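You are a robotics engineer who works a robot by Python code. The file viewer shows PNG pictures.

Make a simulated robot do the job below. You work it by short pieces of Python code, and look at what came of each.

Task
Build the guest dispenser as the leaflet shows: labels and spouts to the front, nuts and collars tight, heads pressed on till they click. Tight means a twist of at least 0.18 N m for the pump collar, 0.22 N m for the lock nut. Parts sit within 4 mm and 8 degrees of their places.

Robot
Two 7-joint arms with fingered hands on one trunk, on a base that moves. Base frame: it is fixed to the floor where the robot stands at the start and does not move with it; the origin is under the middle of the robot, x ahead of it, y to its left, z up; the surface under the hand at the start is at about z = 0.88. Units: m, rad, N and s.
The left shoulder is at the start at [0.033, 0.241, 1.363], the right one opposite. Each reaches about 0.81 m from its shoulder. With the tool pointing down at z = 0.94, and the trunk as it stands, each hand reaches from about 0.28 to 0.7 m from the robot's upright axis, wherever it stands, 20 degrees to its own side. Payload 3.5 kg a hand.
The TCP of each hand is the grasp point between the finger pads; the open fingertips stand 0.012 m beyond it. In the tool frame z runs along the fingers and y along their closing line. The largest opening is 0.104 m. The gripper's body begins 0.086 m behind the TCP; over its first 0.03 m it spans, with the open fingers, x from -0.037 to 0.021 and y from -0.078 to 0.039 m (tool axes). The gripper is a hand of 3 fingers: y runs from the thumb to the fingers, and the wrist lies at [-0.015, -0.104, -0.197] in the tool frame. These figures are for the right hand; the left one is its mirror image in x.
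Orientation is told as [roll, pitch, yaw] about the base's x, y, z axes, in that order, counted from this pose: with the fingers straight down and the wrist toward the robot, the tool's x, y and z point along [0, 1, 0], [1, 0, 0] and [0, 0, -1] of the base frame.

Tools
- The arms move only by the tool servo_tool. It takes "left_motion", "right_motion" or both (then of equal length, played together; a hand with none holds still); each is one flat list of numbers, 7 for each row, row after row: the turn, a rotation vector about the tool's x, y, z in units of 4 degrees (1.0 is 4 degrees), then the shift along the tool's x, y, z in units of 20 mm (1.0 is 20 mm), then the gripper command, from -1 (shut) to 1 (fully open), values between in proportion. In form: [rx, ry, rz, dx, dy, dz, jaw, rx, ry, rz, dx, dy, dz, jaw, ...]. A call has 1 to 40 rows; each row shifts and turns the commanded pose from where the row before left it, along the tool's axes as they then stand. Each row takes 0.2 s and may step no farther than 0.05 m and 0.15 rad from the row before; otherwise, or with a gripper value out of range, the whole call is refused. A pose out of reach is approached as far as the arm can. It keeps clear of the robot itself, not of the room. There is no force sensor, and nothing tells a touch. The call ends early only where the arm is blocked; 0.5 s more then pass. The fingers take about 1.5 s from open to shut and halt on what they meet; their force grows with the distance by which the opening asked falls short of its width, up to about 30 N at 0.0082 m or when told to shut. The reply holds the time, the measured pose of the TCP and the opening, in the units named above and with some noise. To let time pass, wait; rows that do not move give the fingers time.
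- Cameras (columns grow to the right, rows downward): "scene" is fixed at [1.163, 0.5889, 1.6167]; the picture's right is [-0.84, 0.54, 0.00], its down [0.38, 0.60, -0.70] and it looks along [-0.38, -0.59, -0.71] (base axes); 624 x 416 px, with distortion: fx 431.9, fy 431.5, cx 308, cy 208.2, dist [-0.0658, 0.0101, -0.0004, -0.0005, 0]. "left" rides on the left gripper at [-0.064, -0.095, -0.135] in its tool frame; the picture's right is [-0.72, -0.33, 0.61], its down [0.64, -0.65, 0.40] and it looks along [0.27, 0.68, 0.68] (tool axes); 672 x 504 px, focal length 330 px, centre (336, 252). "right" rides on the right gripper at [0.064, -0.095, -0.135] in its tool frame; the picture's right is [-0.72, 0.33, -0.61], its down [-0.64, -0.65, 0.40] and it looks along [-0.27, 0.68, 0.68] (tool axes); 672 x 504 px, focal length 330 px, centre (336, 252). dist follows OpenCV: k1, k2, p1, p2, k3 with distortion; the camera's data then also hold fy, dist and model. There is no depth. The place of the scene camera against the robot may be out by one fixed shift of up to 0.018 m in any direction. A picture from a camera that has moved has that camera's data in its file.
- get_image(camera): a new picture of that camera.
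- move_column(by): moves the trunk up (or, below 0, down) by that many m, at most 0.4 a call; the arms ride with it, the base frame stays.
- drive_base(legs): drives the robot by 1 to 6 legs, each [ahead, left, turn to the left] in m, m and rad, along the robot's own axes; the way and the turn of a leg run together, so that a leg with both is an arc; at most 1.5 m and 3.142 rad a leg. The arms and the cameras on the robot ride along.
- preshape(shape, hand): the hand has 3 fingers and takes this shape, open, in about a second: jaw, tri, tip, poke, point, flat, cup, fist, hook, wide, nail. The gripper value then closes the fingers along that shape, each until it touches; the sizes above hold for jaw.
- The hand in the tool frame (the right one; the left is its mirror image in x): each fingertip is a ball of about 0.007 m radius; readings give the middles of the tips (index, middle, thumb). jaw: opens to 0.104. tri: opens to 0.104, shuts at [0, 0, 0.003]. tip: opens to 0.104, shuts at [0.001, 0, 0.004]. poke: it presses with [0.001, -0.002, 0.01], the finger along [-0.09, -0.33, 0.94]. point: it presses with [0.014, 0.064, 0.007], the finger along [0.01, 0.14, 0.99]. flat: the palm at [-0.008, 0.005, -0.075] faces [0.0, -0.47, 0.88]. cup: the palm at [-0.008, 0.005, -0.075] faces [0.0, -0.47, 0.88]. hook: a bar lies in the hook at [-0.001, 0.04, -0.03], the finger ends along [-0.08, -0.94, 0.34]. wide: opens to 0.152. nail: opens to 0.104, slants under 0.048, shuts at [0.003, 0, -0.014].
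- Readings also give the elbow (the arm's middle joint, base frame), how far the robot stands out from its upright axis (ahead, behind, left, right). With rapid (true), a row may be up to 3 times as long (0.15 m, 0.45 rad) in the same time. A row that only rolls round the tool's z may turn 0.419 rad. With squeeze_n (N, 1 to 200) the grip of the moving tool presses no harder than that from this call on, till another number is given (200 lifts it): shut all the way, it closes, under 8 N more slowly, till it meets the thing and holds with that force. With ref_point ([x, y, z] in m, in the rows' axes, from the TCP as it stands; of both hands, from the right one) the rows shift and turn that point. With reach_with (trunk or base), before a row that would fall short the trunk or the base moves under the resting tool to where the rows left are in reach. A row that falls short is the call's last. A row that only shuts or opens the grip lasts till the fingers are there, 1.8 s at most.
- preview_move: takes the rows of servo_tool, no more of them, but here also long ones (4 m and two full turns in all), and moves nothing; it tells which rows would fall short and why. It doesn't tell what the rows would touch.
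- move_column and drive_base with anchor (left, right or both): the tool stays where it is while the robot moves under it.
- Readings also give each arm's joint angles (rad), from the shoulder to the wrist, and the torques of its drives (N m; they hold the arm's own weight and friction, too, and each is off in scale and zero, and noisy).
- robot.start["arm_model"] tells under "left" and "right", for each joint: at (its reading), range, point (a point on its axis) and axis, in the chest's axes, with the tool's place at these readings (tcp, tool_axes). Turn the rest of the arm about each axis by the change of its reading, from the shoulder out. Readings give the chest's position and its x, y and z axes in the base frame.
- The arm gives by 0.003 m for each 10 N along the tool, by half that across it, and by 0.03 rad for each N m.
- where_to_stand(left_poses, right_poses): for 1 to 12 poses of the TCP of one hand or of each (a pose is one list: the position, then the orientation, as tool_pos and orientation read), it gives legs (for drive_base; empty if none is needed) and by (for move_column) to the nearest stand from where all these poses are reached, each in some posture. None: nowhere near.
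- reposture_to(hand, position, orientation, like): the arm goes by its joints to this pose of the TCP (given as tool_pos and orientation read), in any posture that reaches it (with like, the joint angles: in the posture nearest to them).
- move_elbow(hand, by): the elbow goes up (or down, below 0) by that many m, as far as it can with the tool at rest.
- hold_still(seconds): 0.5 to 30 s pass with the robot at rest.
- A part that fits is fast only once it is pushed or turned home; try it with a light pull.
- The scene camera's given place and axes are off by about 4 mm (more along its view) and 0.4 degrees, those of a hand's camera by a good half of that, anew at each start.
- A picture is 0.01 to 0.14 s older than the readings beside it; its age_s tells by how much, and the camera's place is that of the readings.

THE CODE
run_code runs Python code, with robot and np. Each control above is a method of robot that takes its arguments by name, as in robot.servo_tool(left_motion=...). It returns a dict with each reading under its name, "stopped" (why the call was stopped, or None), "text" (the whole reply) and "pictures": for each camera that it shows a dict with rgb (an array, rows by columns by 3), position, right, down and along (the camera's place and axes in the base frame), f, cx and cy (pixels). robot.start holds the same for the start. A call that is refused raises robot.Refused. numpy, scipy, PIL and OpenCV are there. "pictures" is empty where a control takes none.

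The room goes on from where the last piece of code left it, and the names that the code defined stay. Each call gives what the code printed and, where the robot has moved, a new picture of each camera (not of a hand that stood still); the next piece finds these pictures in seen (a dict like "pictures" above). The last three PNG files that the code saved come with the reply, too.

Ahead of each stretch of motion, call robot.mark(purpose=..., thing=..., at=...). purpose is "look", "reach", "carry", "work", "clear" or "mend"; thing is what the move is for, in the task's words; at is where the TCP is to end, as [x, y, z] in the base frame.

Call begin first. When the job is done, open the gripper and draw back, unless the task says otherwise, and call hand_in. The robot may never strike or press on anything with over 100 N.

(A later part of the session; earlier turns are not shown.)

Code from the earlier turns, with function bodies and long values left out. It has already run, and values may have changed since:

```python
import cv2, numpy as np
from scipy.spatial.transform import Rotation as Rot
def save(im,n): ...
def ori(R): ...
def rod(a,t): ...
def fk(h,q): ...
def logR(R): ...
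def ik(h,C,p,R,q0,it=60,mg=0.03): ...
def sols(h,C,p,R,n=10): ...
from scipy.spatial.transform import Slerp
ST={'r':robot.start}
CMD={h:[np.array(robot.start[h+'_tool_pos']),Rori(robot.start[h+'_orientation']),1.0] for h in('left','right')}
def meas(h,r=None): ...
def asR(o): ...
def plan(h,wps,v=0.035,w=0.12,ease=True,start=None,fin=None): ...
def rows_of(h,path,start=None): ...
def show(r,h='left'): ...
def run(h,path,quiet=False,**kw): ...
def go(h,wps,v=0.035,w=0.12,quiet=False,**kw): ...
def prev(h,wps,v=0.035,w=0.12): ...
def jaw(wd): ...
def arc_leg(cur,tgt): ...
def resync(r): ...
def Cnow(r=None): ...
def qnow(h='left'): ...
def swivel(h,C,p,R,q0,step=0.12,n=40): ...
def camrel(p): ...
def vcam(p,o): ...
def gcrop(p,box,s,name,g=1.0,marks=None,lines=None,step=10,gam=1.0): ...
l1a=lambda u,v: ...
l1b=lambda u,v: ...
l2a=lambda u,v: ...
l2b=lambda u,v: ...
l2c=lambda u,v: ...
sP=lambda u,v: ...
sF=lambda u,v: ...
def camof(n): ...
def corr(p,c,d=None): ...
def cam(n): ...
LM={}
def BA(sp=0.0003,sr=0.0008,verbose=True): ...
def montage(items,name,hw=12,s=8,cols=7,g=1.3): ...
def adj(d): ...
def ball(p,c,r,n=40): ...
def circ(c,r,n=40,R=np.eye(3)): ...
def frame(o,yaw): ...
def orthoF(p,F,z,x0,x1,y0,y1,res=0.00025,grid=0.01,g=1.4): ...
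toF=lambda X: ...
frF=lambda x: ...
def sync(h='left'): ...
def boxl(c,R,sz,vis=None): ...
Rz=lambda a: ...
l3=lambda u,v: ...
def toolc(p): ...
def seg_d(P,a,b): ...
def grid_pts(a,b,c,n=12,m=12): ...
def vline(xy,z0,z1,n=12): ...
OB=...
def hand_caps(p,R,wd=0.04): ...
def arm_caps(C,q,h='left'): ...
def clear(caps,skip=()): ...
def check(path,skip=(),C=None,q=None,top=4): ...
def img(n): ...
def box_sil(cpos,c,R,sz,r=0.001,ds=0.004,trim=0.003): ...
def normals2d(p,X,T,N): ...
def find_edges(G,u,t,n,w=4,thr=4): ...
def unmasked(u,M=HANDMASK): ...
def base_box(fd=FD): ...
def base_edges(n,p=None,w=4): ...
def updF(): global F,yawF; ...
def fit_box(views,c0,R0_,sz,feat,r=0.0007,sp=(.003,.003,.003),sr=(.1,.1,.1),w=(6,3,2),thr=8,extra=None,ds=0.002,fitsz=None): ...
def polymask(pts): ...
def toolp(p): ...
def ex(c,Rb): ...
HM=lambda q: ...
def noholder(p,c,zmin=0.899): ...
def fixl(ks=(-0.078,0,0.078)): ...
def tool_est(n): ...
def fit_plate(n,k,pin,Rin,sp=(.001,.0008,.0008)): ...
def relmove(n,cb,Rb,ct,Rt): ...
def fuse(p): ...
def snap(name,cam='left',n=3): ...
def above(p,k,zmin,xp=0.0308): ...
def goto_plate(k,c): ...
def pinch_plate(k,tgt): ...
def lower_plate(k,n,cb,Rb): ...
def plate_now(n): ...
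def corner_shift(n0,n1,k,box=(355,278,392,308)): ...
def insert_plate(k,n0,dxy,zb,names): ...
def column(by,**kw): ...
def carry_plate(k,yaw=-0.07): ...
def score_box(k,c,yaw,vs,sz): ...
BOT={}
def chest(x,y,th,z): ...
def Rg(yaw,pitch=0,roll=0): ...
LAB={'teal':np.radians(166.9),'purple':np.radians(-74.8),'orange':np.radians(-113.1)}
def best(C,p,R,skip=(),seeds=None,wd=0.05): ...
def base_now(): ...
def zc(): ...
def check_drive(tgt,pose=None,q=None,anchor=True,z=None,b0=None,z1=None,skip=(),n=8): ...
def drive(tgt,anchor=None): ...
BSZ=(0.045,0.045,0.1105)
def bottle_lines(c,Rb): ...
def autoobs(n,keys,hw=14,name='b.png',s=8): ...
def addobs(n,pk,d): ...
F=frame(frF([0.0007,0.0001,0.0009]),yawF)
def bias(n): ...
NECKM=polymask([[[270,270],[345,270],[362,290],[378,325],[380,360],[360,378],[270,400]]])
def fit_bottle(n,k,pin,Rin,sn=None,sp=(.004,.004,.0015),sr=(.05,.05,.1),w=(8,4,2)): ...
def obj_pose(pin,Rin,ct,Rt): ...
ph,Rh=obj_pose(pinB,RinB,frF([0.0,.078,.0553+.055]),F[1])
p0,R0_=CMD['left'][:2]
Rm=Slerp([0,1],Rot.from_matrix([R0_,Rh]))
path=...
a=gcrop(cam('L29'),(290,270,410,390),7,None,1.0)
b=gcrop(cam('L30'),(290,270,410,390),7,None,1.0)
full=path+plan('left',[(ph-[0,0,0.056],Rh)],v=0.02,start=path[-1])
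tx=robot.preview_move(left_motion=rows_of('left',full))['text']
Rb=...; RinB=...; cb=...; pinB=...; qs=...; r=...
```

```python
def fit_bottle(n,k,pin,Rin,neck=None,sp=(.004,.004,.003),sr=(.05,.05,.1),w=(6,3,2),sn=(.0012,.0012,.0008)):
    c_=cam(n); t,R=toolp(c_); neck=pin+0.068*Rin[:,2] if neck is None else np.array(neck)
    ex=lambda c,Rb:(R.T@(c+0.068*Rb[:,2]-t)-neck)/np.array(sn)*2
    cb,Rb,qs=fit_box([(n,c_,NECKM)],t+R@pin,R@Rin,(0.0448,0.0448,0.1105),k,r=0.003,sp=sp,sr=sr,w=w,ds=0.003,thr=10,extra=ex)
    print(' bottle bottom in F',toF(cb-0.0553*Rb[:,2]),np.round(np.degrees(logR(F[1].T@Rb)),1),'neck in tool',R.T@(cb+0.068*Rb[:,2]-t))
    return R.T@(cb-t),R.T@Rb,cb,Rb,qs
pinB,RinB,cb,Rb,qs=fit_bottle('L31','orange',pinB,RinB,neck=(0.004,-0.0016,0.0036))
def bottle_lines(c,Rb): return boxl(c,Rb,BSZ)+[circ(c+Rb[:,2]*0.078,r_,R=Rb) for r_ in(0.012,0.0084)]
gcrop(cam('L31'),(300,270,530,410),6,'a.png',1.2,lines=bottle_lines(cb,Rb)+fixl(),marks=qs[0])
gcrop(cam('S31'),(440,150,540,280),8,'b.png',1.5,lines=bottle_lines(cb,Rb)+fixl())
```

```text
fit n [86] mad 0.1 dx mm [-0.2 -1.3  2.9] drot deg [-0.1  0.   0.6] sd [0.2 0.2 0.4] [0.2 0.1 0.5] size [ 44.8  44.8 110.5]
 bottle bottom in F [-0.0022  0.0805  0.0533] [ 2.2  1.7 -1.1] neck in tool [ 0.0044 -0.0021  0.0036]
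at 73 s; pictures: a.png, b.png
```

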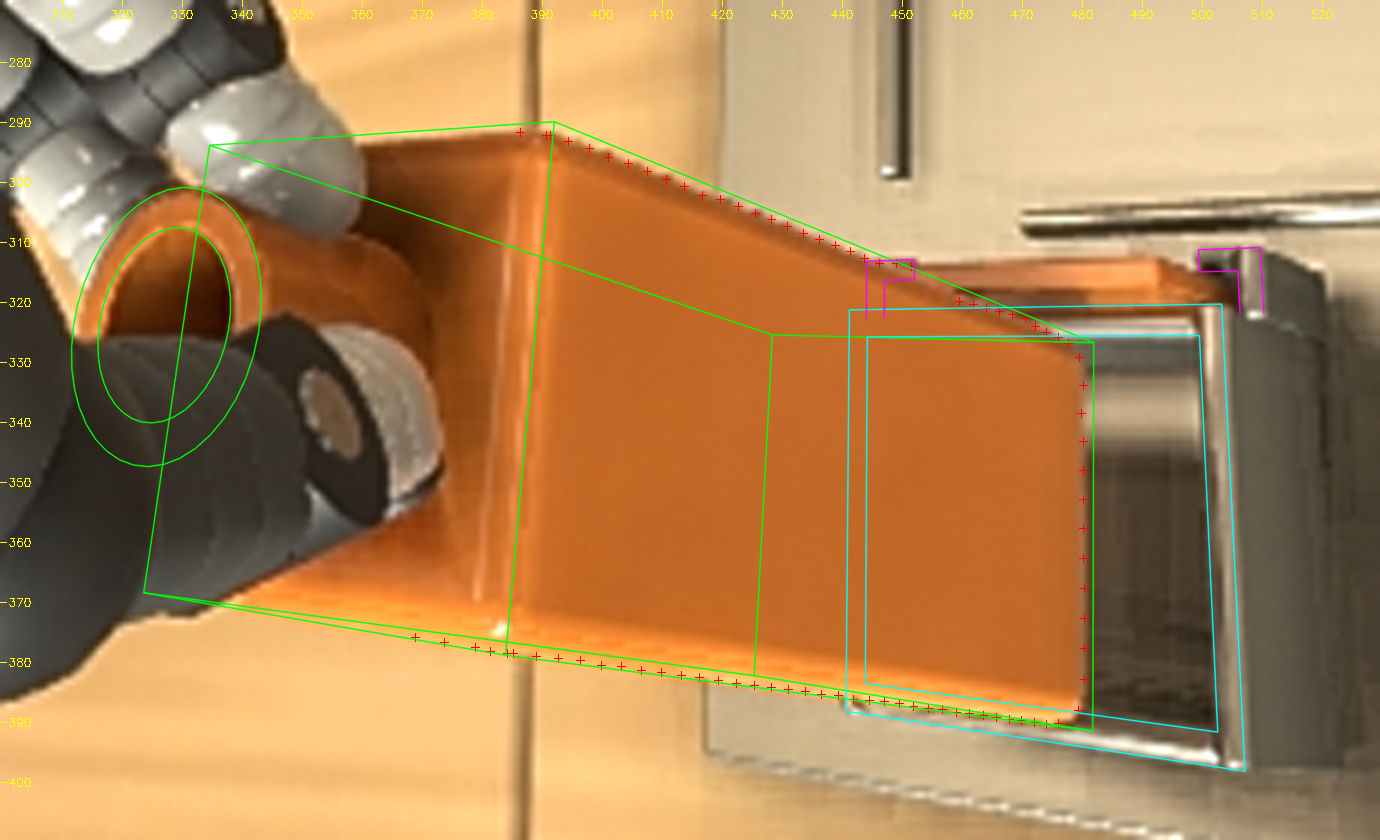

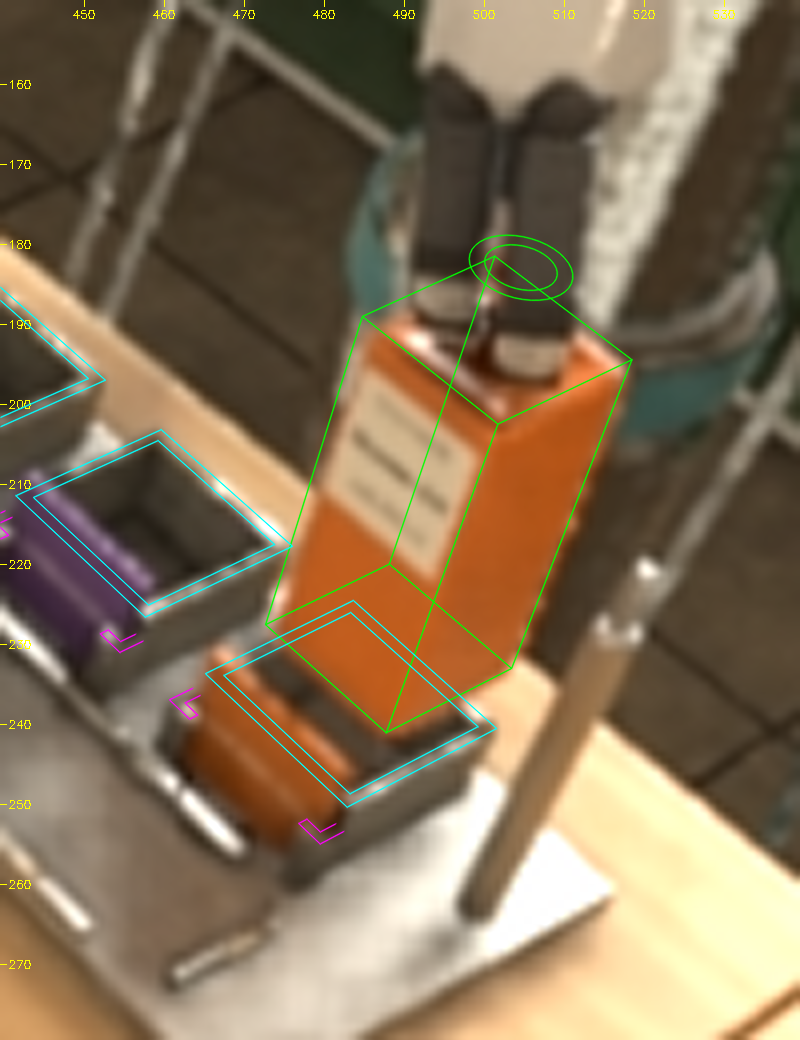

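```python
HB=0.0553
def force(r0,r1,h='left'):
    """change of the outside force on the tool between two readings, from the drives' torques"""
    q=np.array(r1[h+'_joint angles']); t,R,P,A=fk(h,q); J=np.cross(A,t-P); C=Cnow(r1)
    d=np.array(r1[h+'_joint torques'])-np.array(r0[h+'_joint torques']); w=1/np.array([.5,.5,.35,.3,.2,.12,.05])
    f=np.linalg.solve((J*w[:,None]).T@(J*w[:,None])+np.eye(3)/15**2,(J*w[:,None]).T@(-d*w)); return np.round(C[1]@f,1)
p1,R1_=relmove('L31',cb+F[1]@[0,0.0005,-0.001],Rb,frF([0,.078,HB+0.044]),F[1])
path=plan('left',[(p1,R1_)],v=0.005,w=0.03,ease=False); path+=plan('left',[(p1-[0,0,0.0095],None)],v=0.005,start=path[-1],ease=False)
r=run('left',path); print(r['left_fingertips'])
L32=snap('L32'); pinB,RinB,cb,Rb,qs=fit_bottle('L32','orange',pinB,RinB,w=(3,2))
gcrop(cam('L32'),(400,290,530,410),9,'a.png',1.2,lines=bottle_lines(cb,Rb)+fixl(),marks=qs[0])
S32=snap('S32','scene',6); gcrop(cam('S32'),(450,200,520,270),14,'b.png',1.5,lines=bottle_lines(cb,Rb)+fixl())
```

```text
t 74.5 stop: None | left [0.5171 0.2919 1.0517] [ 0.145 -0.009  0.595] w 0.0129 | err mm [-0.4 -0.8  0.2] mrad [ 2.  2. -5.]
   q [-1.047, -0.12, 0.236, 1.997, -0.508, -1.248, 1.922] tau [-6.85, 0.12, 1.54, 3.15, -0.44, -0.21, 0.04] el [0.3246, 0.4013, 1.4314] chest [0.1643, 0.1405, 1.6043]
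[[-0.0063, 0.009, 0.0035], [0.0112, 0.0142, 0.0044], [-0.0011, -0.0151, 0.0034]]
fit n [78] mad 0.11 dx mm [1.2 0.1 0. ] drot deg [ 0.2 -1.2 -1.2] sd [0.2 0.2 0.3] [0.2 0.1 0.5] size [ 44.8  44.8 110.5]
 bottle bottom in F [0.0002 0.0781 0.0369] [ 0.2 -0.9 -1.3] neck in tool [ 0.0045 -0.0024  0.0036]
at 75 s; pictures: scene, left, a.png, b.png
```

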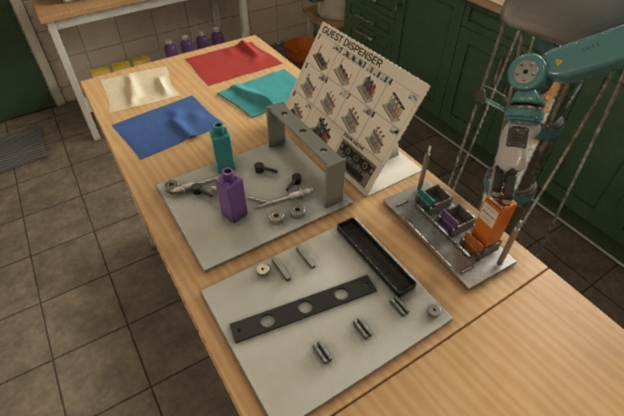

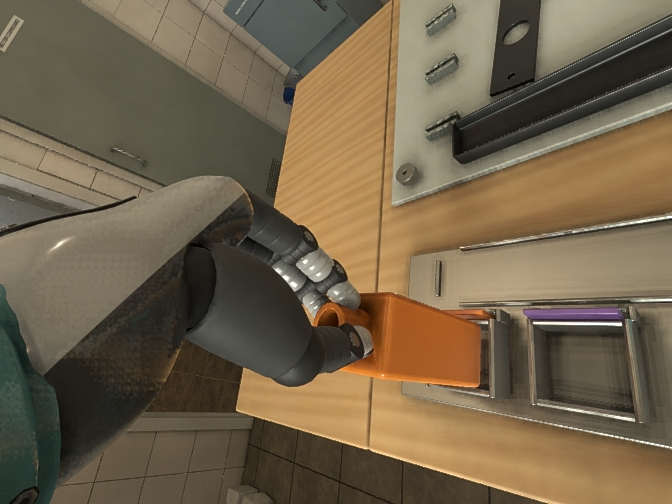

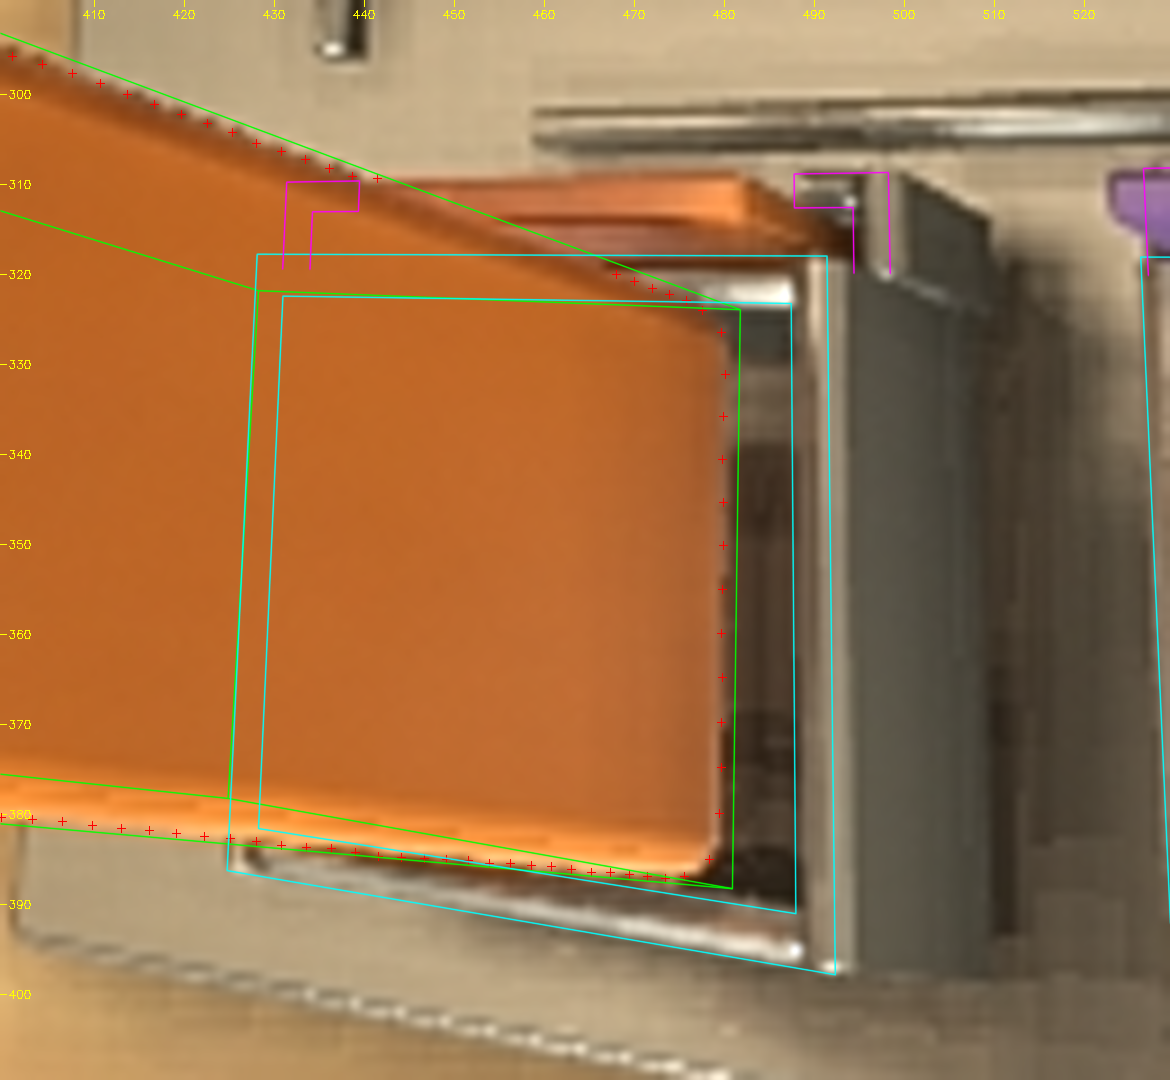

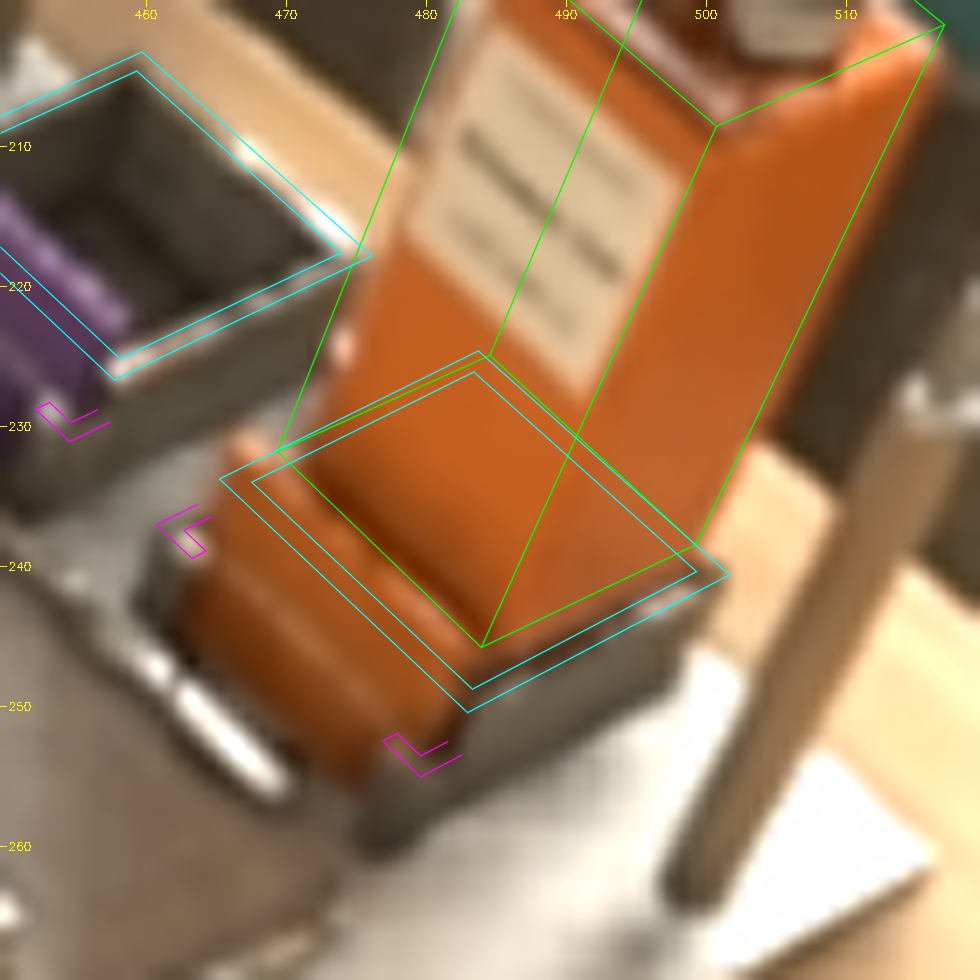

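```python
def errz(r): return (meas('left',r)[0]-CMD['left'][0])
def descend(d,v=0.004,lim=5.0,dxy=(0,0),R=None,steps=None,quiet=True):
    """go down by d in stretches; stop where the arm meets a force"""
    r0=ST['r']; e0=errz(r0); done=0
    for i,s in enumerate(steps or [d]):
        p=CMD['left'][0]+np.r_[np.array(dxy)*(i==0),-s]
        r=run('left',plan('left',[(p,R)],v=v if i==0 else 2*v,ease=i>0),quiet=quiet); done+=s
        f=force(r0,r); de=(errz(r)-e0)*1e3; print('  down %.1f mm: force'%(done*1e3),f,'give mm',np.round(de,1),'w',r['left_grip_width'])
        if (f[2]+de[2]/0.3)/2>lim: return False
    return True
p1,R1_=relmove('L32',cb+F[1]@[0,0.0008,0],Rb,frF([0,.078,HB+0.034]),F[1]@rod([0,1,0],-0.008))
r=run('left',plan('left',[(p1,R1_)],v=0.003,w=0.02,ease=False),quiet=True)
ok=descend(0,steps=[0.009,0.021])
L33=snap('L33'); pinB,RinB,cb,Rb,qs=fit_bottle('L33','orange',pinB,RinB,w=(3,2))
gcrop(cam('L33'),(300,270,530,410),6,'a.png',1.2,lines=bottle_lines(cb,Rb)+fixl(),marks=qs[0])
```

```text
down 9.0 mm: force [ 0.5 -0.3 -1.8] give mm [0.1 0.  2.4] w 0.0127
  down 30.0 mm: force [ 0.6 -1.   1.3] give mm [ 0.  -0.3  2.5] w 0.0132
fit n [50] mad 0.1 dx mm [-0.6  0.  -0. ] drot deg [ 0.2  0.6 -0.5] sd [0.4 0.4 0.4] [0.5 0.1 1.3] size [ 44.8  44.8 110.5]
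 bottle bottom in F [0.0003 0.0769 0.0033] [ 0.1 -0.1 -0.5] neck in tool [ 0.0043 -0.0024  0.0035]
at 78 s; pictures: scene, left, a.png
```

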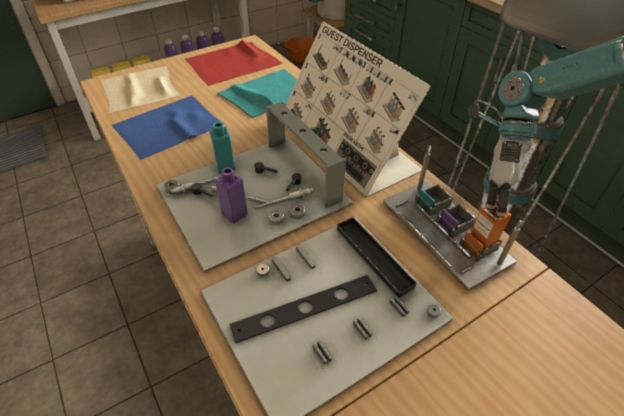

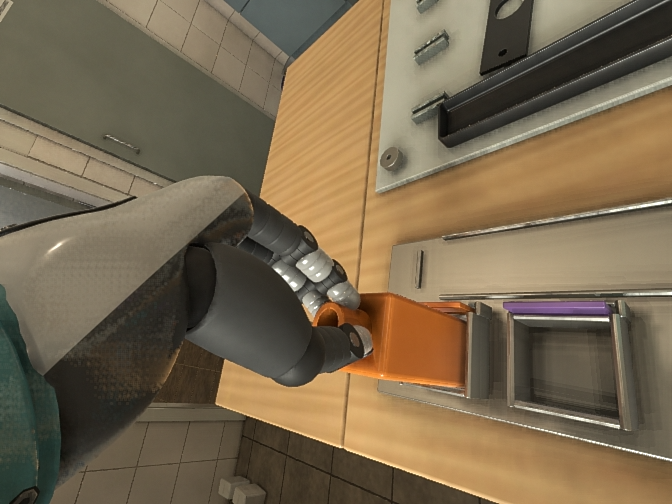

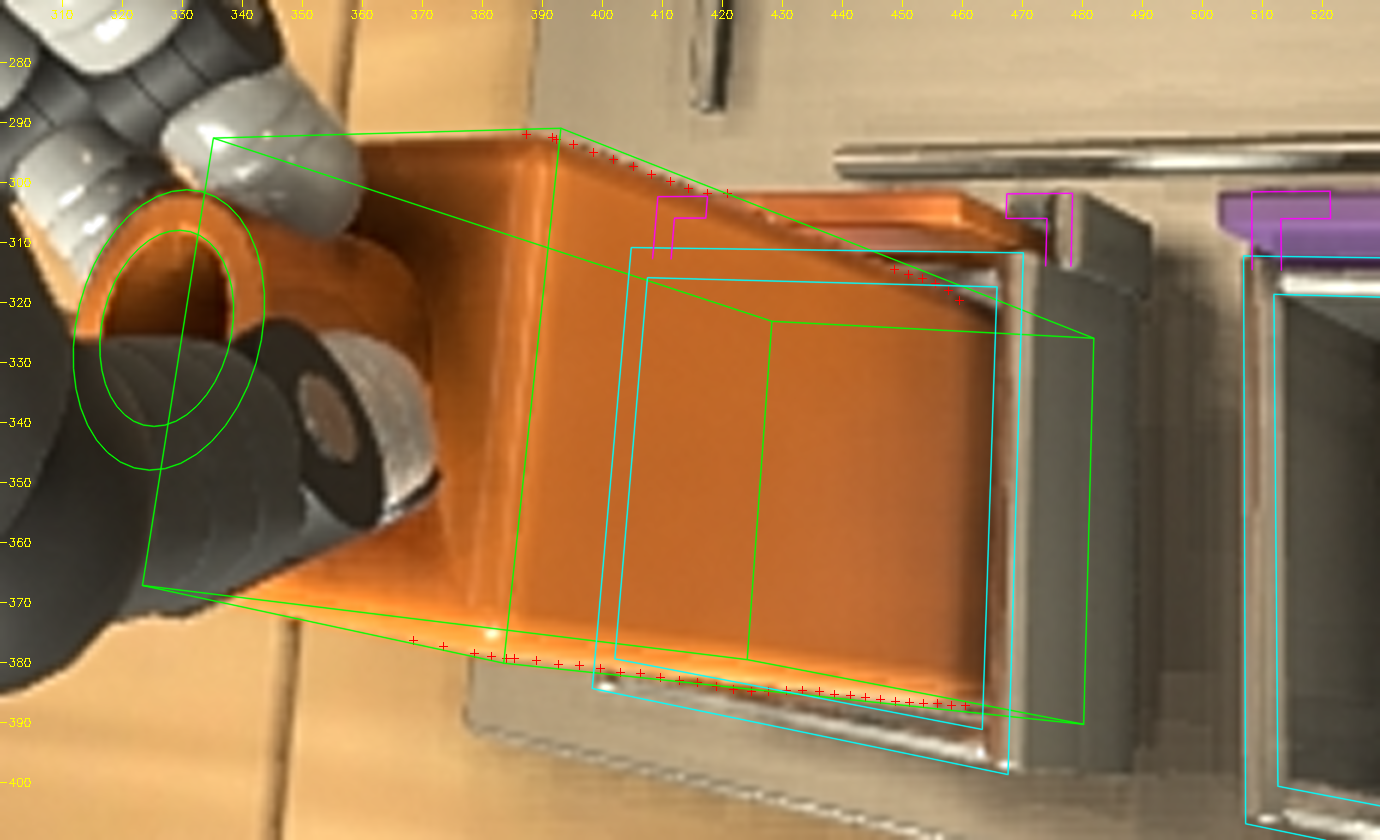

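```python
ok=descend(0.0055,v=0.003,quiet=False)
p,R,_=CMD['left']
robot.mark(purpose='clear',thing='orange bottle',at=list(p+[0,0,0.045]))
path=[(p+[0,0,0.001],R,jaw(0.04))]; r=run('left',[(p,R,jaw(0.04))],quiet=True)
path=plan('left',[(p+[0,0,0.03],None,jaw(0.044)),(p+[0.02,-0.01,0.06],None,jaw(0.048))],v=0.025); check(path); r=run('left',path)
L34=snap('L34'); S34=snap('S34','scene',6)
cO=frF([0,.078,HB])
gcrop(cam('L34'),(330,280,620,504),4,'a.png',1.2,lines=bottle_lines(cO,F[1])+fixl())
gcrop(cam('S34'),(440,170,540,280),8,'b.png',1.5,lines=bottle_lines(cO,F[1])+fixl())
```

```text
t 78.6 stop: None | left [0.519  0.2885 1.0172] [ 0.141 -0.006  0.617] w 0.0134 | err mm [ 0.3 -3.6  4.2] mrad [-1. -5. -5.]
   q [-0.997, 0.199, -0.009, 1.848, -0.377, -1.339, 2.276] tau [-6.08, 0.78, -0.03, 0.1, 0.46, 0.42, 0.07] el [0.4179, 0.408, 1.4203] chest [0.1636, 0.1383, 1.6046]
  down 5.5 mm: force [-1.9 -1.2 13.8] give mm [-0.1 -2.7  4.6] w 0.0134
  clearance [((0.037, 1), ('mid', 'postL')), ((0.049, 1), ('idx', 'postL')), ((0.072, 1), ('th', 'postL')), ((0.086, 1), ('palm', 'postL'))] q end [-1.11  0.25  0.07  2.09 -0.29 -1.46  2.2 ]
t 82.1 stop: None | left [0.5382 0.2804 1.072 ] [ 0.143 -0.004  0.617] w 0.0482 | err mm [-0.5 -1.7 -1. ] mrad [-1. -2. -5.]
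   q [-1.1, 0.265, 0.054, 2.086, -0.286, -1.468, 2.22] tau [-6.3, 1.17, 1.05, 2.59, -0.48, -0.34, 0.13] el [0.4367, 0.422, 1.4467] chest [0.1647, 0.1389, 1.6045]
at 82 s; pictures: scene, left, a.png, b.png
```

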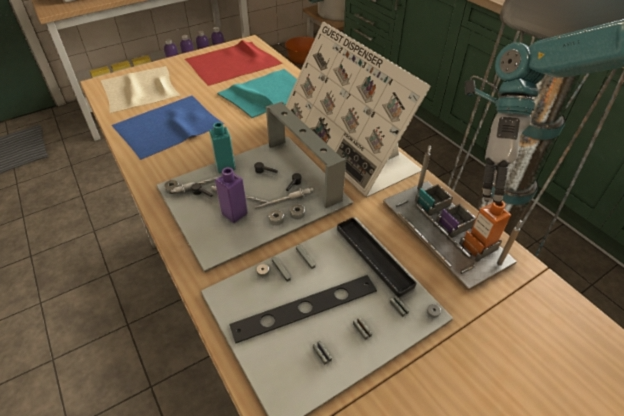

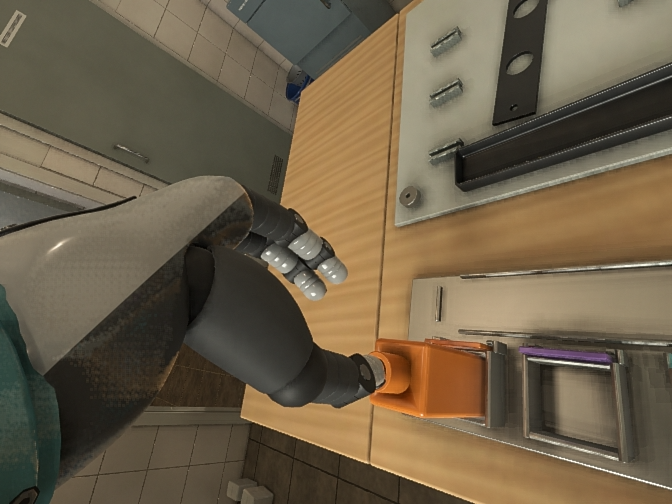

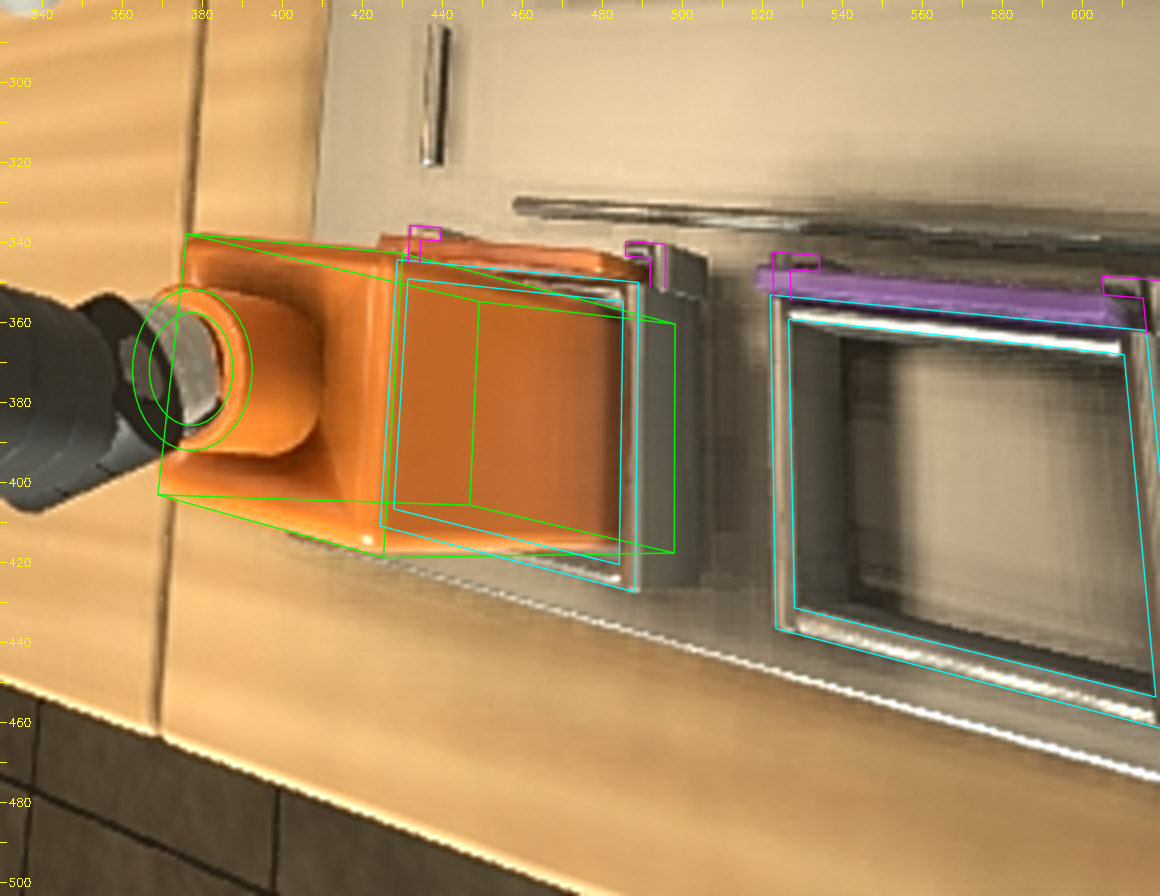

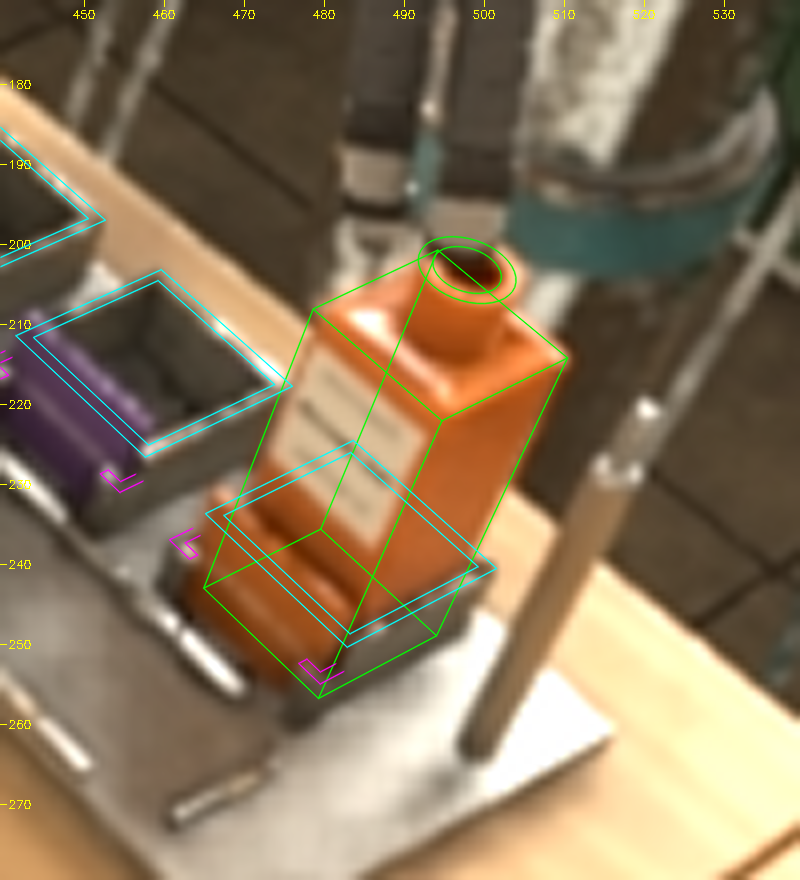

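```python
OB['bO']=(vline(frF([0,.078,0]),.89,1.0),.03)
def neck_grasp(k,yaw,top):
    R=Rg(np.radians(yaw)); nk=(LM[top][:2]+BOT[k][0][:2])/2; return np.r_[nk,1.013]-R@np.array([0.002,-0.0008,0.0035]),R
gP,Rp=neck_grasp('purple',-55,'purtop'); dz=0.13
Rm=Slerp([0,1],Rot.from_matrix([CMD['left'][1],Rp]))
path=plan('left',[([0.70,0.15,1.13],Rm(0.4).as_matrix()),(gP+[0,0,0.03+dz],Rp,jaw(0.046))],v=0.045,w=0.13)
q=check(path); tx=robot.preview_move(left_motion=rows_of('left',path))['text']; print(len(path),tx)
C=chest(*base_now(),zc()-dz); print(ik('left',C,gP,Rp,q))
if 'short' not in tx:
    robot.mark(purpose='reach',thing='purple bottle',at=list(gP))
    r=run('left',path); L35=snap('L35'); r=column(-dz); L36=snap('L36'); print(bias('L36'))
    gcrop(cam('L36'),(290,220,520,440),5,'a.png',1.3,lines=bottle_lines(*BOT['purple']))
```

```text
ik fail row 12 [-1.12  1.79 -0.    1.36 -0.1  -0.15  2.4 ]
  ik fail row 13 [-1.12  1.82  0.03  1.27 -0.75 -0.04  2.97]
  ik fail row 14 [-1.12  1.95 -0.11  1.11  1.03  0.16  1.32]
  clearance [((0.079, 1), ('th', 'bO')), ((0.097, 1), ('mid', 'bO')), ((0.1, 1), ('idx', 'bO')), ((0.108, 1), ('mid', 'postL'))] q end [-1.12  1.95 -0.11  1.11  1.03  0.16  1.32]
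14 every row is in reach
left fingertips at the last pose, as now bent (base frame): [[0.936, -0.125, 1.172], [0.95, -0.115, 1.172], [0.905, -0.07, 1.173]]
(array([-1.1219,  1.8667, -0.0021,  1.251 ,  0.1948, -0.0411,  2.0341]), False)
t 85.5 stop: None | left [ 0.9223 -0.0967  1.1747] [-0.003  0.004 -0.959] w 0.0473 | err mm [-1.  -1.6 -1.8] mrad [2. 5. 1.]
   q [0.182, 1.119, -0.271, 0.855, 1.419, -0.604, -0.239] tau [5.49, 12.97, 4.41, 1.45, 0.1, 0.77, 0.13] el [0.6762, 0.1678, 1.4698] chest [0.1637, 0.1397, 1.6027]
t 87.6 stop: None | left [ 0.9233 -0.0977  1.0474] [-0.001  0.002 -0.959] w 0.0473 | err mm [-0.  -2.6  0.9] mrad [1. 2. 1.]
   q [0.131, 1.011, 0.042, 0.876, 1.201, -0.724, -0.286] tau [6.26, 12.33, 3.89, 2.08, 0.23, 0.75, 0.04] el [0.6645, 0.1647, 1.3196] chest [0.1654, 0.1366, 1.4725]
   chest axes [[0.1936, -0.981, -0.0092], [0.9811, 0.1936, 0.0], [0.0018, -0.009, 1.0]] right [-0.0991, -0.381, 1.311]
[ 0.0003 -0.0014 -0.0002]
at 88 s; pictures: scene, right, left, a.png
```

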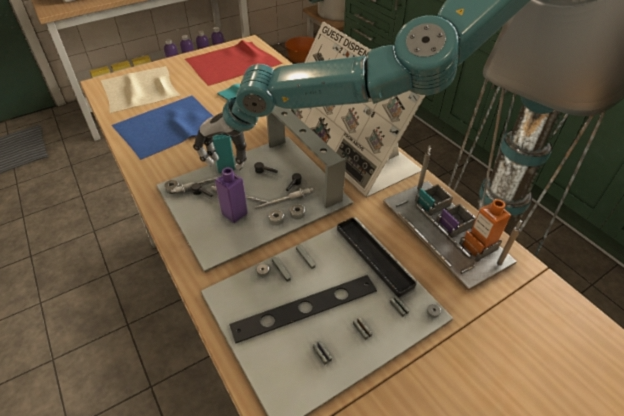

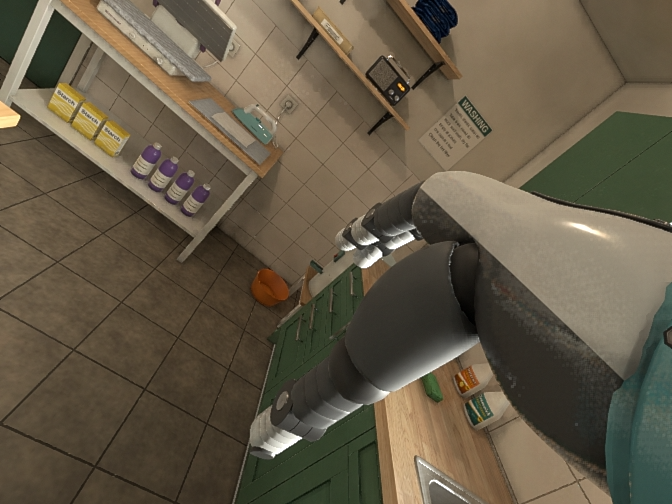

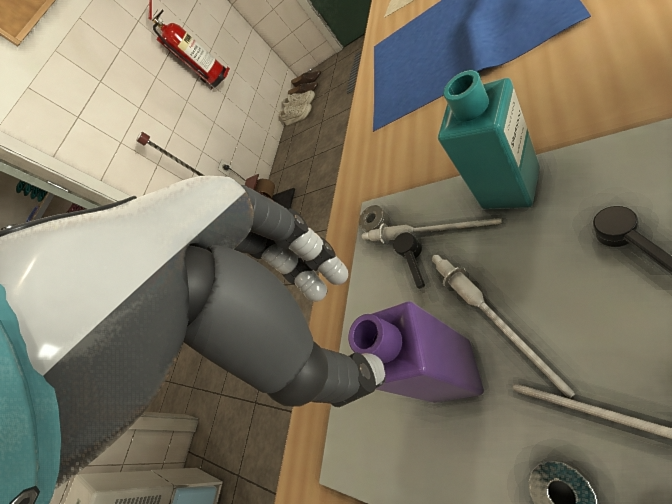

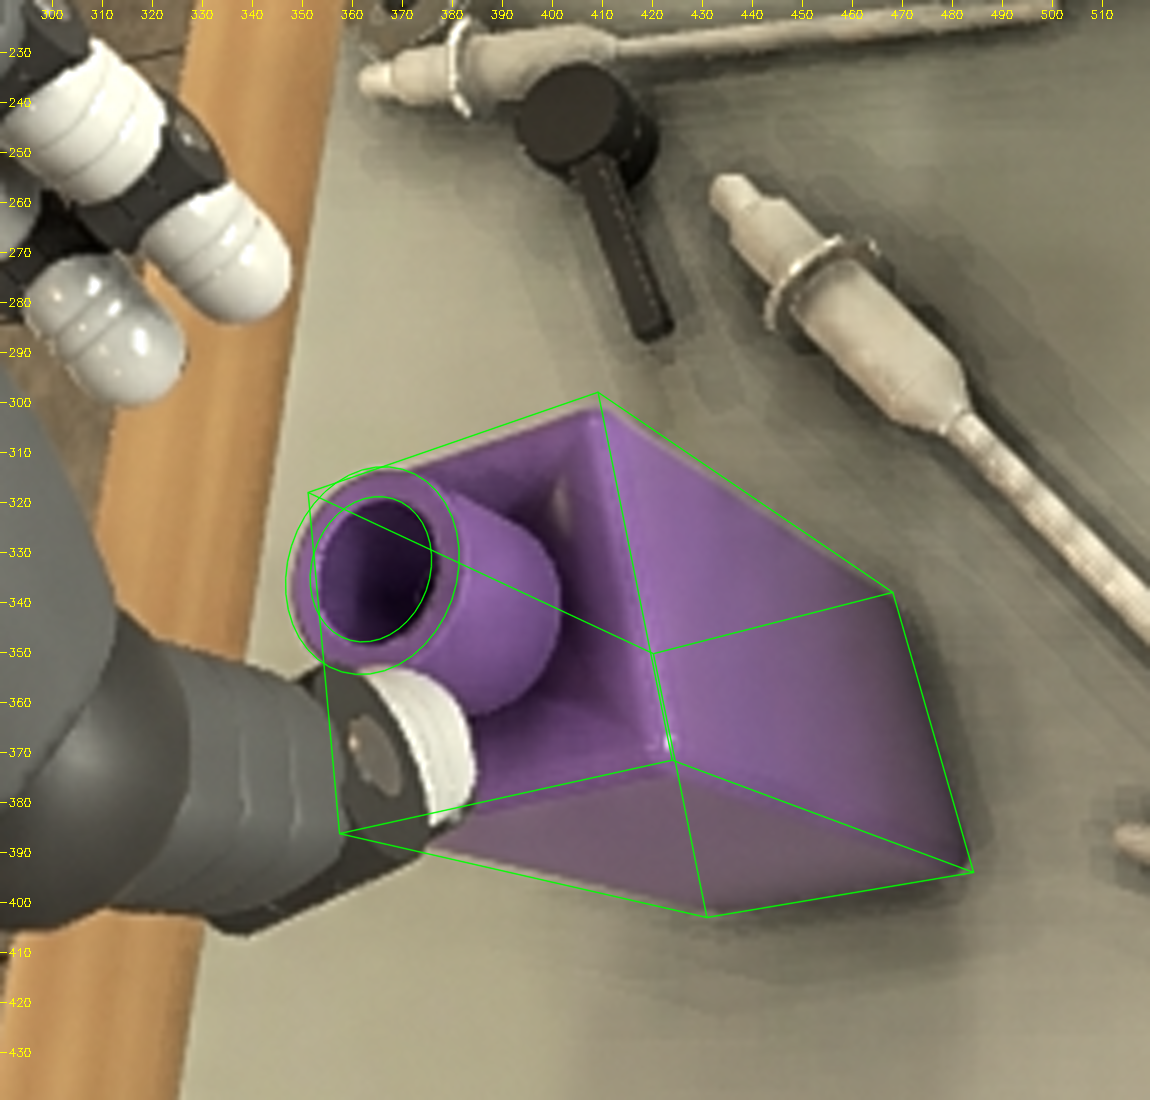

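```python
def grip_neck(g,n,sq=18):
    path=plan('left',[(g-bias(n),None,jaw(0.04))],v=0.012); path+=[(path[-1][0],path[-1][1],-1.0)]
    r=run('left',path,squeeze_n=sq); T=np.array(r['left_fingertips']); print(T)
    return max(T[0,1],T[1,1])<0.0185 and T[2,1]>-0.0205 and 0.01<r['left_grip_width']<0.026
ok=grip_neck(gP,'L36')
L37=snap('L37'); t,R=toolp(cam('L37')); pinB=R.T@(BOT['purple'][0]-t); RinB=R.T@Rz(LAB['purple']); print(t,pinB+0.068*RinB[:,2],ok)
if ok:
    robot.mark(purpose='carry',thing='purple bottle',at=list(frF([0,0,.128])))
    r=column(0.13); print(r['left_fingertips']); L38=snap('L38')
    pinB,RinB,cb,Rb,qs=fit_bottle('L38','purple',pinB,RinB,sn=(.002,.002,.0008))
    gcrop(cam('L38'),(290,250,520,440),5,'a.png',1.3,lines=bottle_lines(cb,Rb),marks=qs[0])
    ph,Rh=obj_pose(pinB,RinB,frF([0.0,0,HB+.052]),F[1]); print(ph,ori(Rh))
    Rm=Slerp([0,1],Rot.from_matrix([CMD['left'][1],Rh]))
    path=plan('left',[([0.80,0.08,1.15],Rm(0.35).as_matrix()),(ph+[0.07,0.0,0.03],Rm(0.9).as_matrix()),(ph,Rh)],v=0.04,w=0.11)
    full=path+plan('left',[(ph-[0,0,0.054],Rh)],v=0.02,start=path[-1])
    check(full,skip=('bP',)); tx=robot.preview_move(left_motion=rows_of('left',full))['text']; print(tx)
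    def body_clear(path,pin,Rin,skip=()):
        w=[]
        for i,(p,R,j) in enumerate(path):
            c=p+R@pin;a=(R@Rin)[:,2]; w.append(clear([('bottle',c-0.035*a,c+0.035*a,0.033)],skip)[0]+(i,))
        print('  load clearance',min(w))
    body_clear(path,pinB,RinB,('bP',))
```

```text
t 90.2 stop: None | left [ 0.9226 -0.0954  1.0173] [-0.001  0.002 -0.959] w 0.0178 | err mm [-0.5 -1.7  0.6] mrad [1. 2. 1.]
   q [0.218, 0.944, 0.017, 0.733, 1.222, -0.677, -0.419] tau [5.68, 11.82, 3.41, 2.52, 0.2, 0.7, 0.08] el [0.6576, 0.147, 1.3042] chest [0.1653, 0.1367, 1.4727]
[[-0.0059  0.0122  0.0048]
 [ 0.0108  0.0152  0.0031]
 [ 0.     -0.0156  0.0024]]
[ 0.9226 -0.0951  1.0168] [ 0.0026 -0.0002  0.0042] True
t 92.4 stop: None | left [ 0.9229 -0.0948  1.1451] [-0.003  0.002 -0.959] w 0.0158 | err mm [-0.2 -1.1 -1.6] mrad [-0.  4.  1.]
   q [0.248, 0.869, 0.195, 0.707, 1.063, -0.747, -0.483] tau [6.19, 12.74, 3.07, 3.63, 0.26, 0.58, 0.13] el [0.6459, 0.1365, 1.4282] chest [0.1642, 0.1396, 1.6036]
   chest axes [[0.1936, -0.9811, -0.001], [0.9811, 0.1936, -0.0001], [0.0003, -0.001, 1.0]] right [-0.0976, -0.3823, 1.4397]
[[-0.0059, 0.0122, 0.0048], [0.0111, 0.0153, 0.004], [0.0, -0.0156, 0.0024]]
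fit n [97] mad 0.04 dx mm [-2.5  0.4  0.6] drot deg [0.2 1.2 4.3] sd [0.1 0.1 0.4] [0.1 0.1 0.4] size [ 44.8  44.8 110.5]
 bottle bottom in F [ 0.4371 -0.2749  0.13  ] [  0.8   1.  -66.3] neck in tool [ 0.0032 -0.0011  0.0036]
[0.5101 0.2139 1.0676] [-0.009  -0.017   0.2001]
  clearance [((0.04, 19), ('mid', 'bO')), ((0.052, 19), ('th', 'bO')), ((0.055, 19), ('idx', 'bO')), ((0.079, 19), ('palm', 'bO'))] q end [-0.92 -0.35  0.33  1.84 -0.83 -0.73  1.71]
every row is in reach
left fingertips at the last pose, as now bent (base frame): [[0.523, 0.21, 1.009], [0.523, 0.227, 1.009], [0.494, 0.21, 1.011]]
  load clearance (0.015, 'bottle', 'bO', 13)
at 92 s; pictures: scene, right, left, a.png
```

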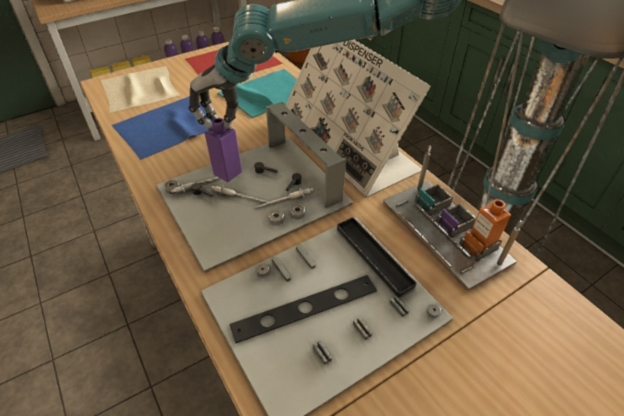

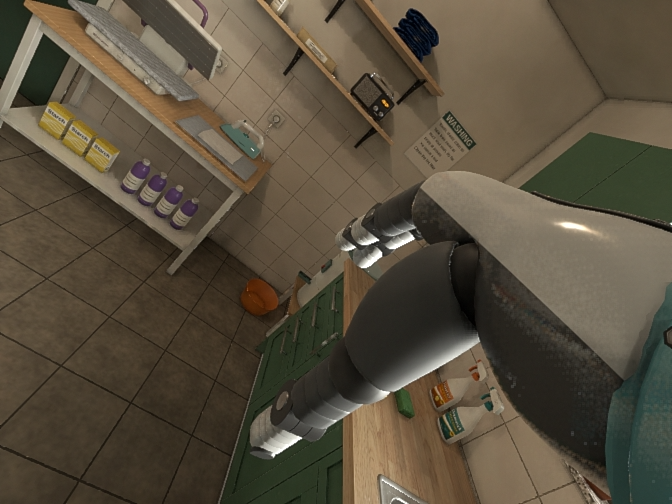

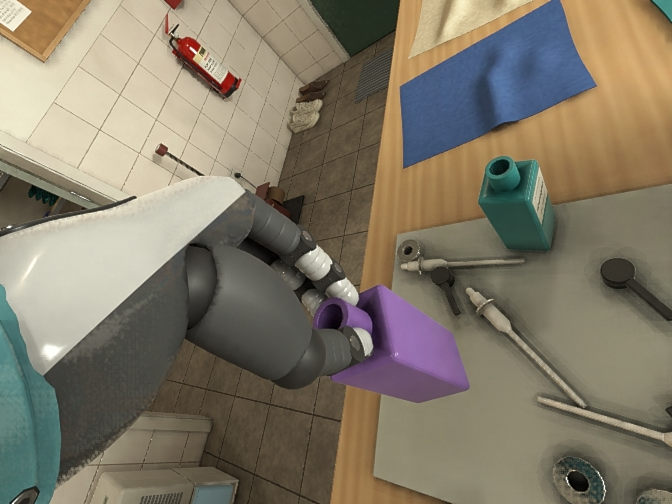

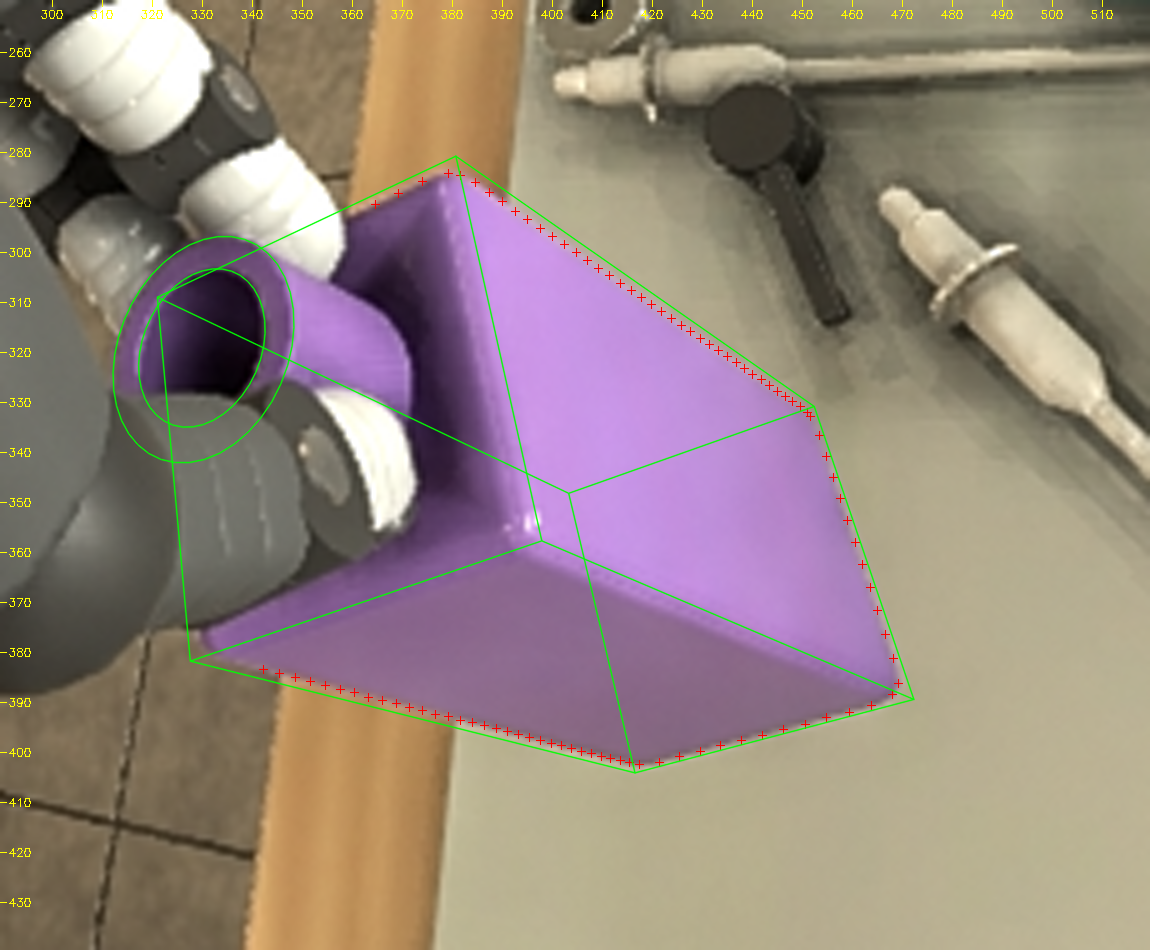

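```python
r=run('left',path); print(r['left_fingertips'])
L39=snap('L39'); S39=snap('S39','scene',4); pinB,RinB,cb,Rb,qs=fit_bottle('L39','purple',pinB,RinB,w=(5,3,2))
gcrop(cam('L39'),(300,270,560,470),5,'a.png',1.2,lines=bottle_lines(cb,Rb)+fixl(),marks=qs[0])
gcrop(cam('S39'),(420,130,520,260),8,'b.png',1.5,lines=bottle_lines(cb,Rb)+fixl())
```

```text
t 98.3 stop: None | left [0.509  0.2133 1.0666] [-0.01  -0.014  0.197] w 0.0157 | err mm [-1.1 -0.6 -1. ] mrad [-2.  3. -3.]
   q [-0.67, 0.874, -0.894, 2.077, -0.346, -1.665, 2.845] tau [-3.84, 4.37, -0.46, 3.21, -0.21, -0.45, 0.15] el [0.5924, 0.3211, 1.4281] chest [0.1644, 0.1389, 1.6029]
[[-0.0073, 0.0104, 0.0044], [0.01, 0.0147, 0.003], [0.0, -0.0156, 0.0024]]
fit n [90] mad 0.04 dx mm [-0.6 -0.   0.3] drot deg [-0.6  0.5  0.6] sd [0.1 0.1 0.4] [0.1 0.1 0.4] size [ 44.8  44.8 110.5]
 bottle bottom in F [-0.0032 -0.0015  0.0521] [-0.6  0.7  0.4] neck in tool [ 0.0038 -0.001   0.0033]
at 98 s; pictures: scene, left, a.png, b.png
```

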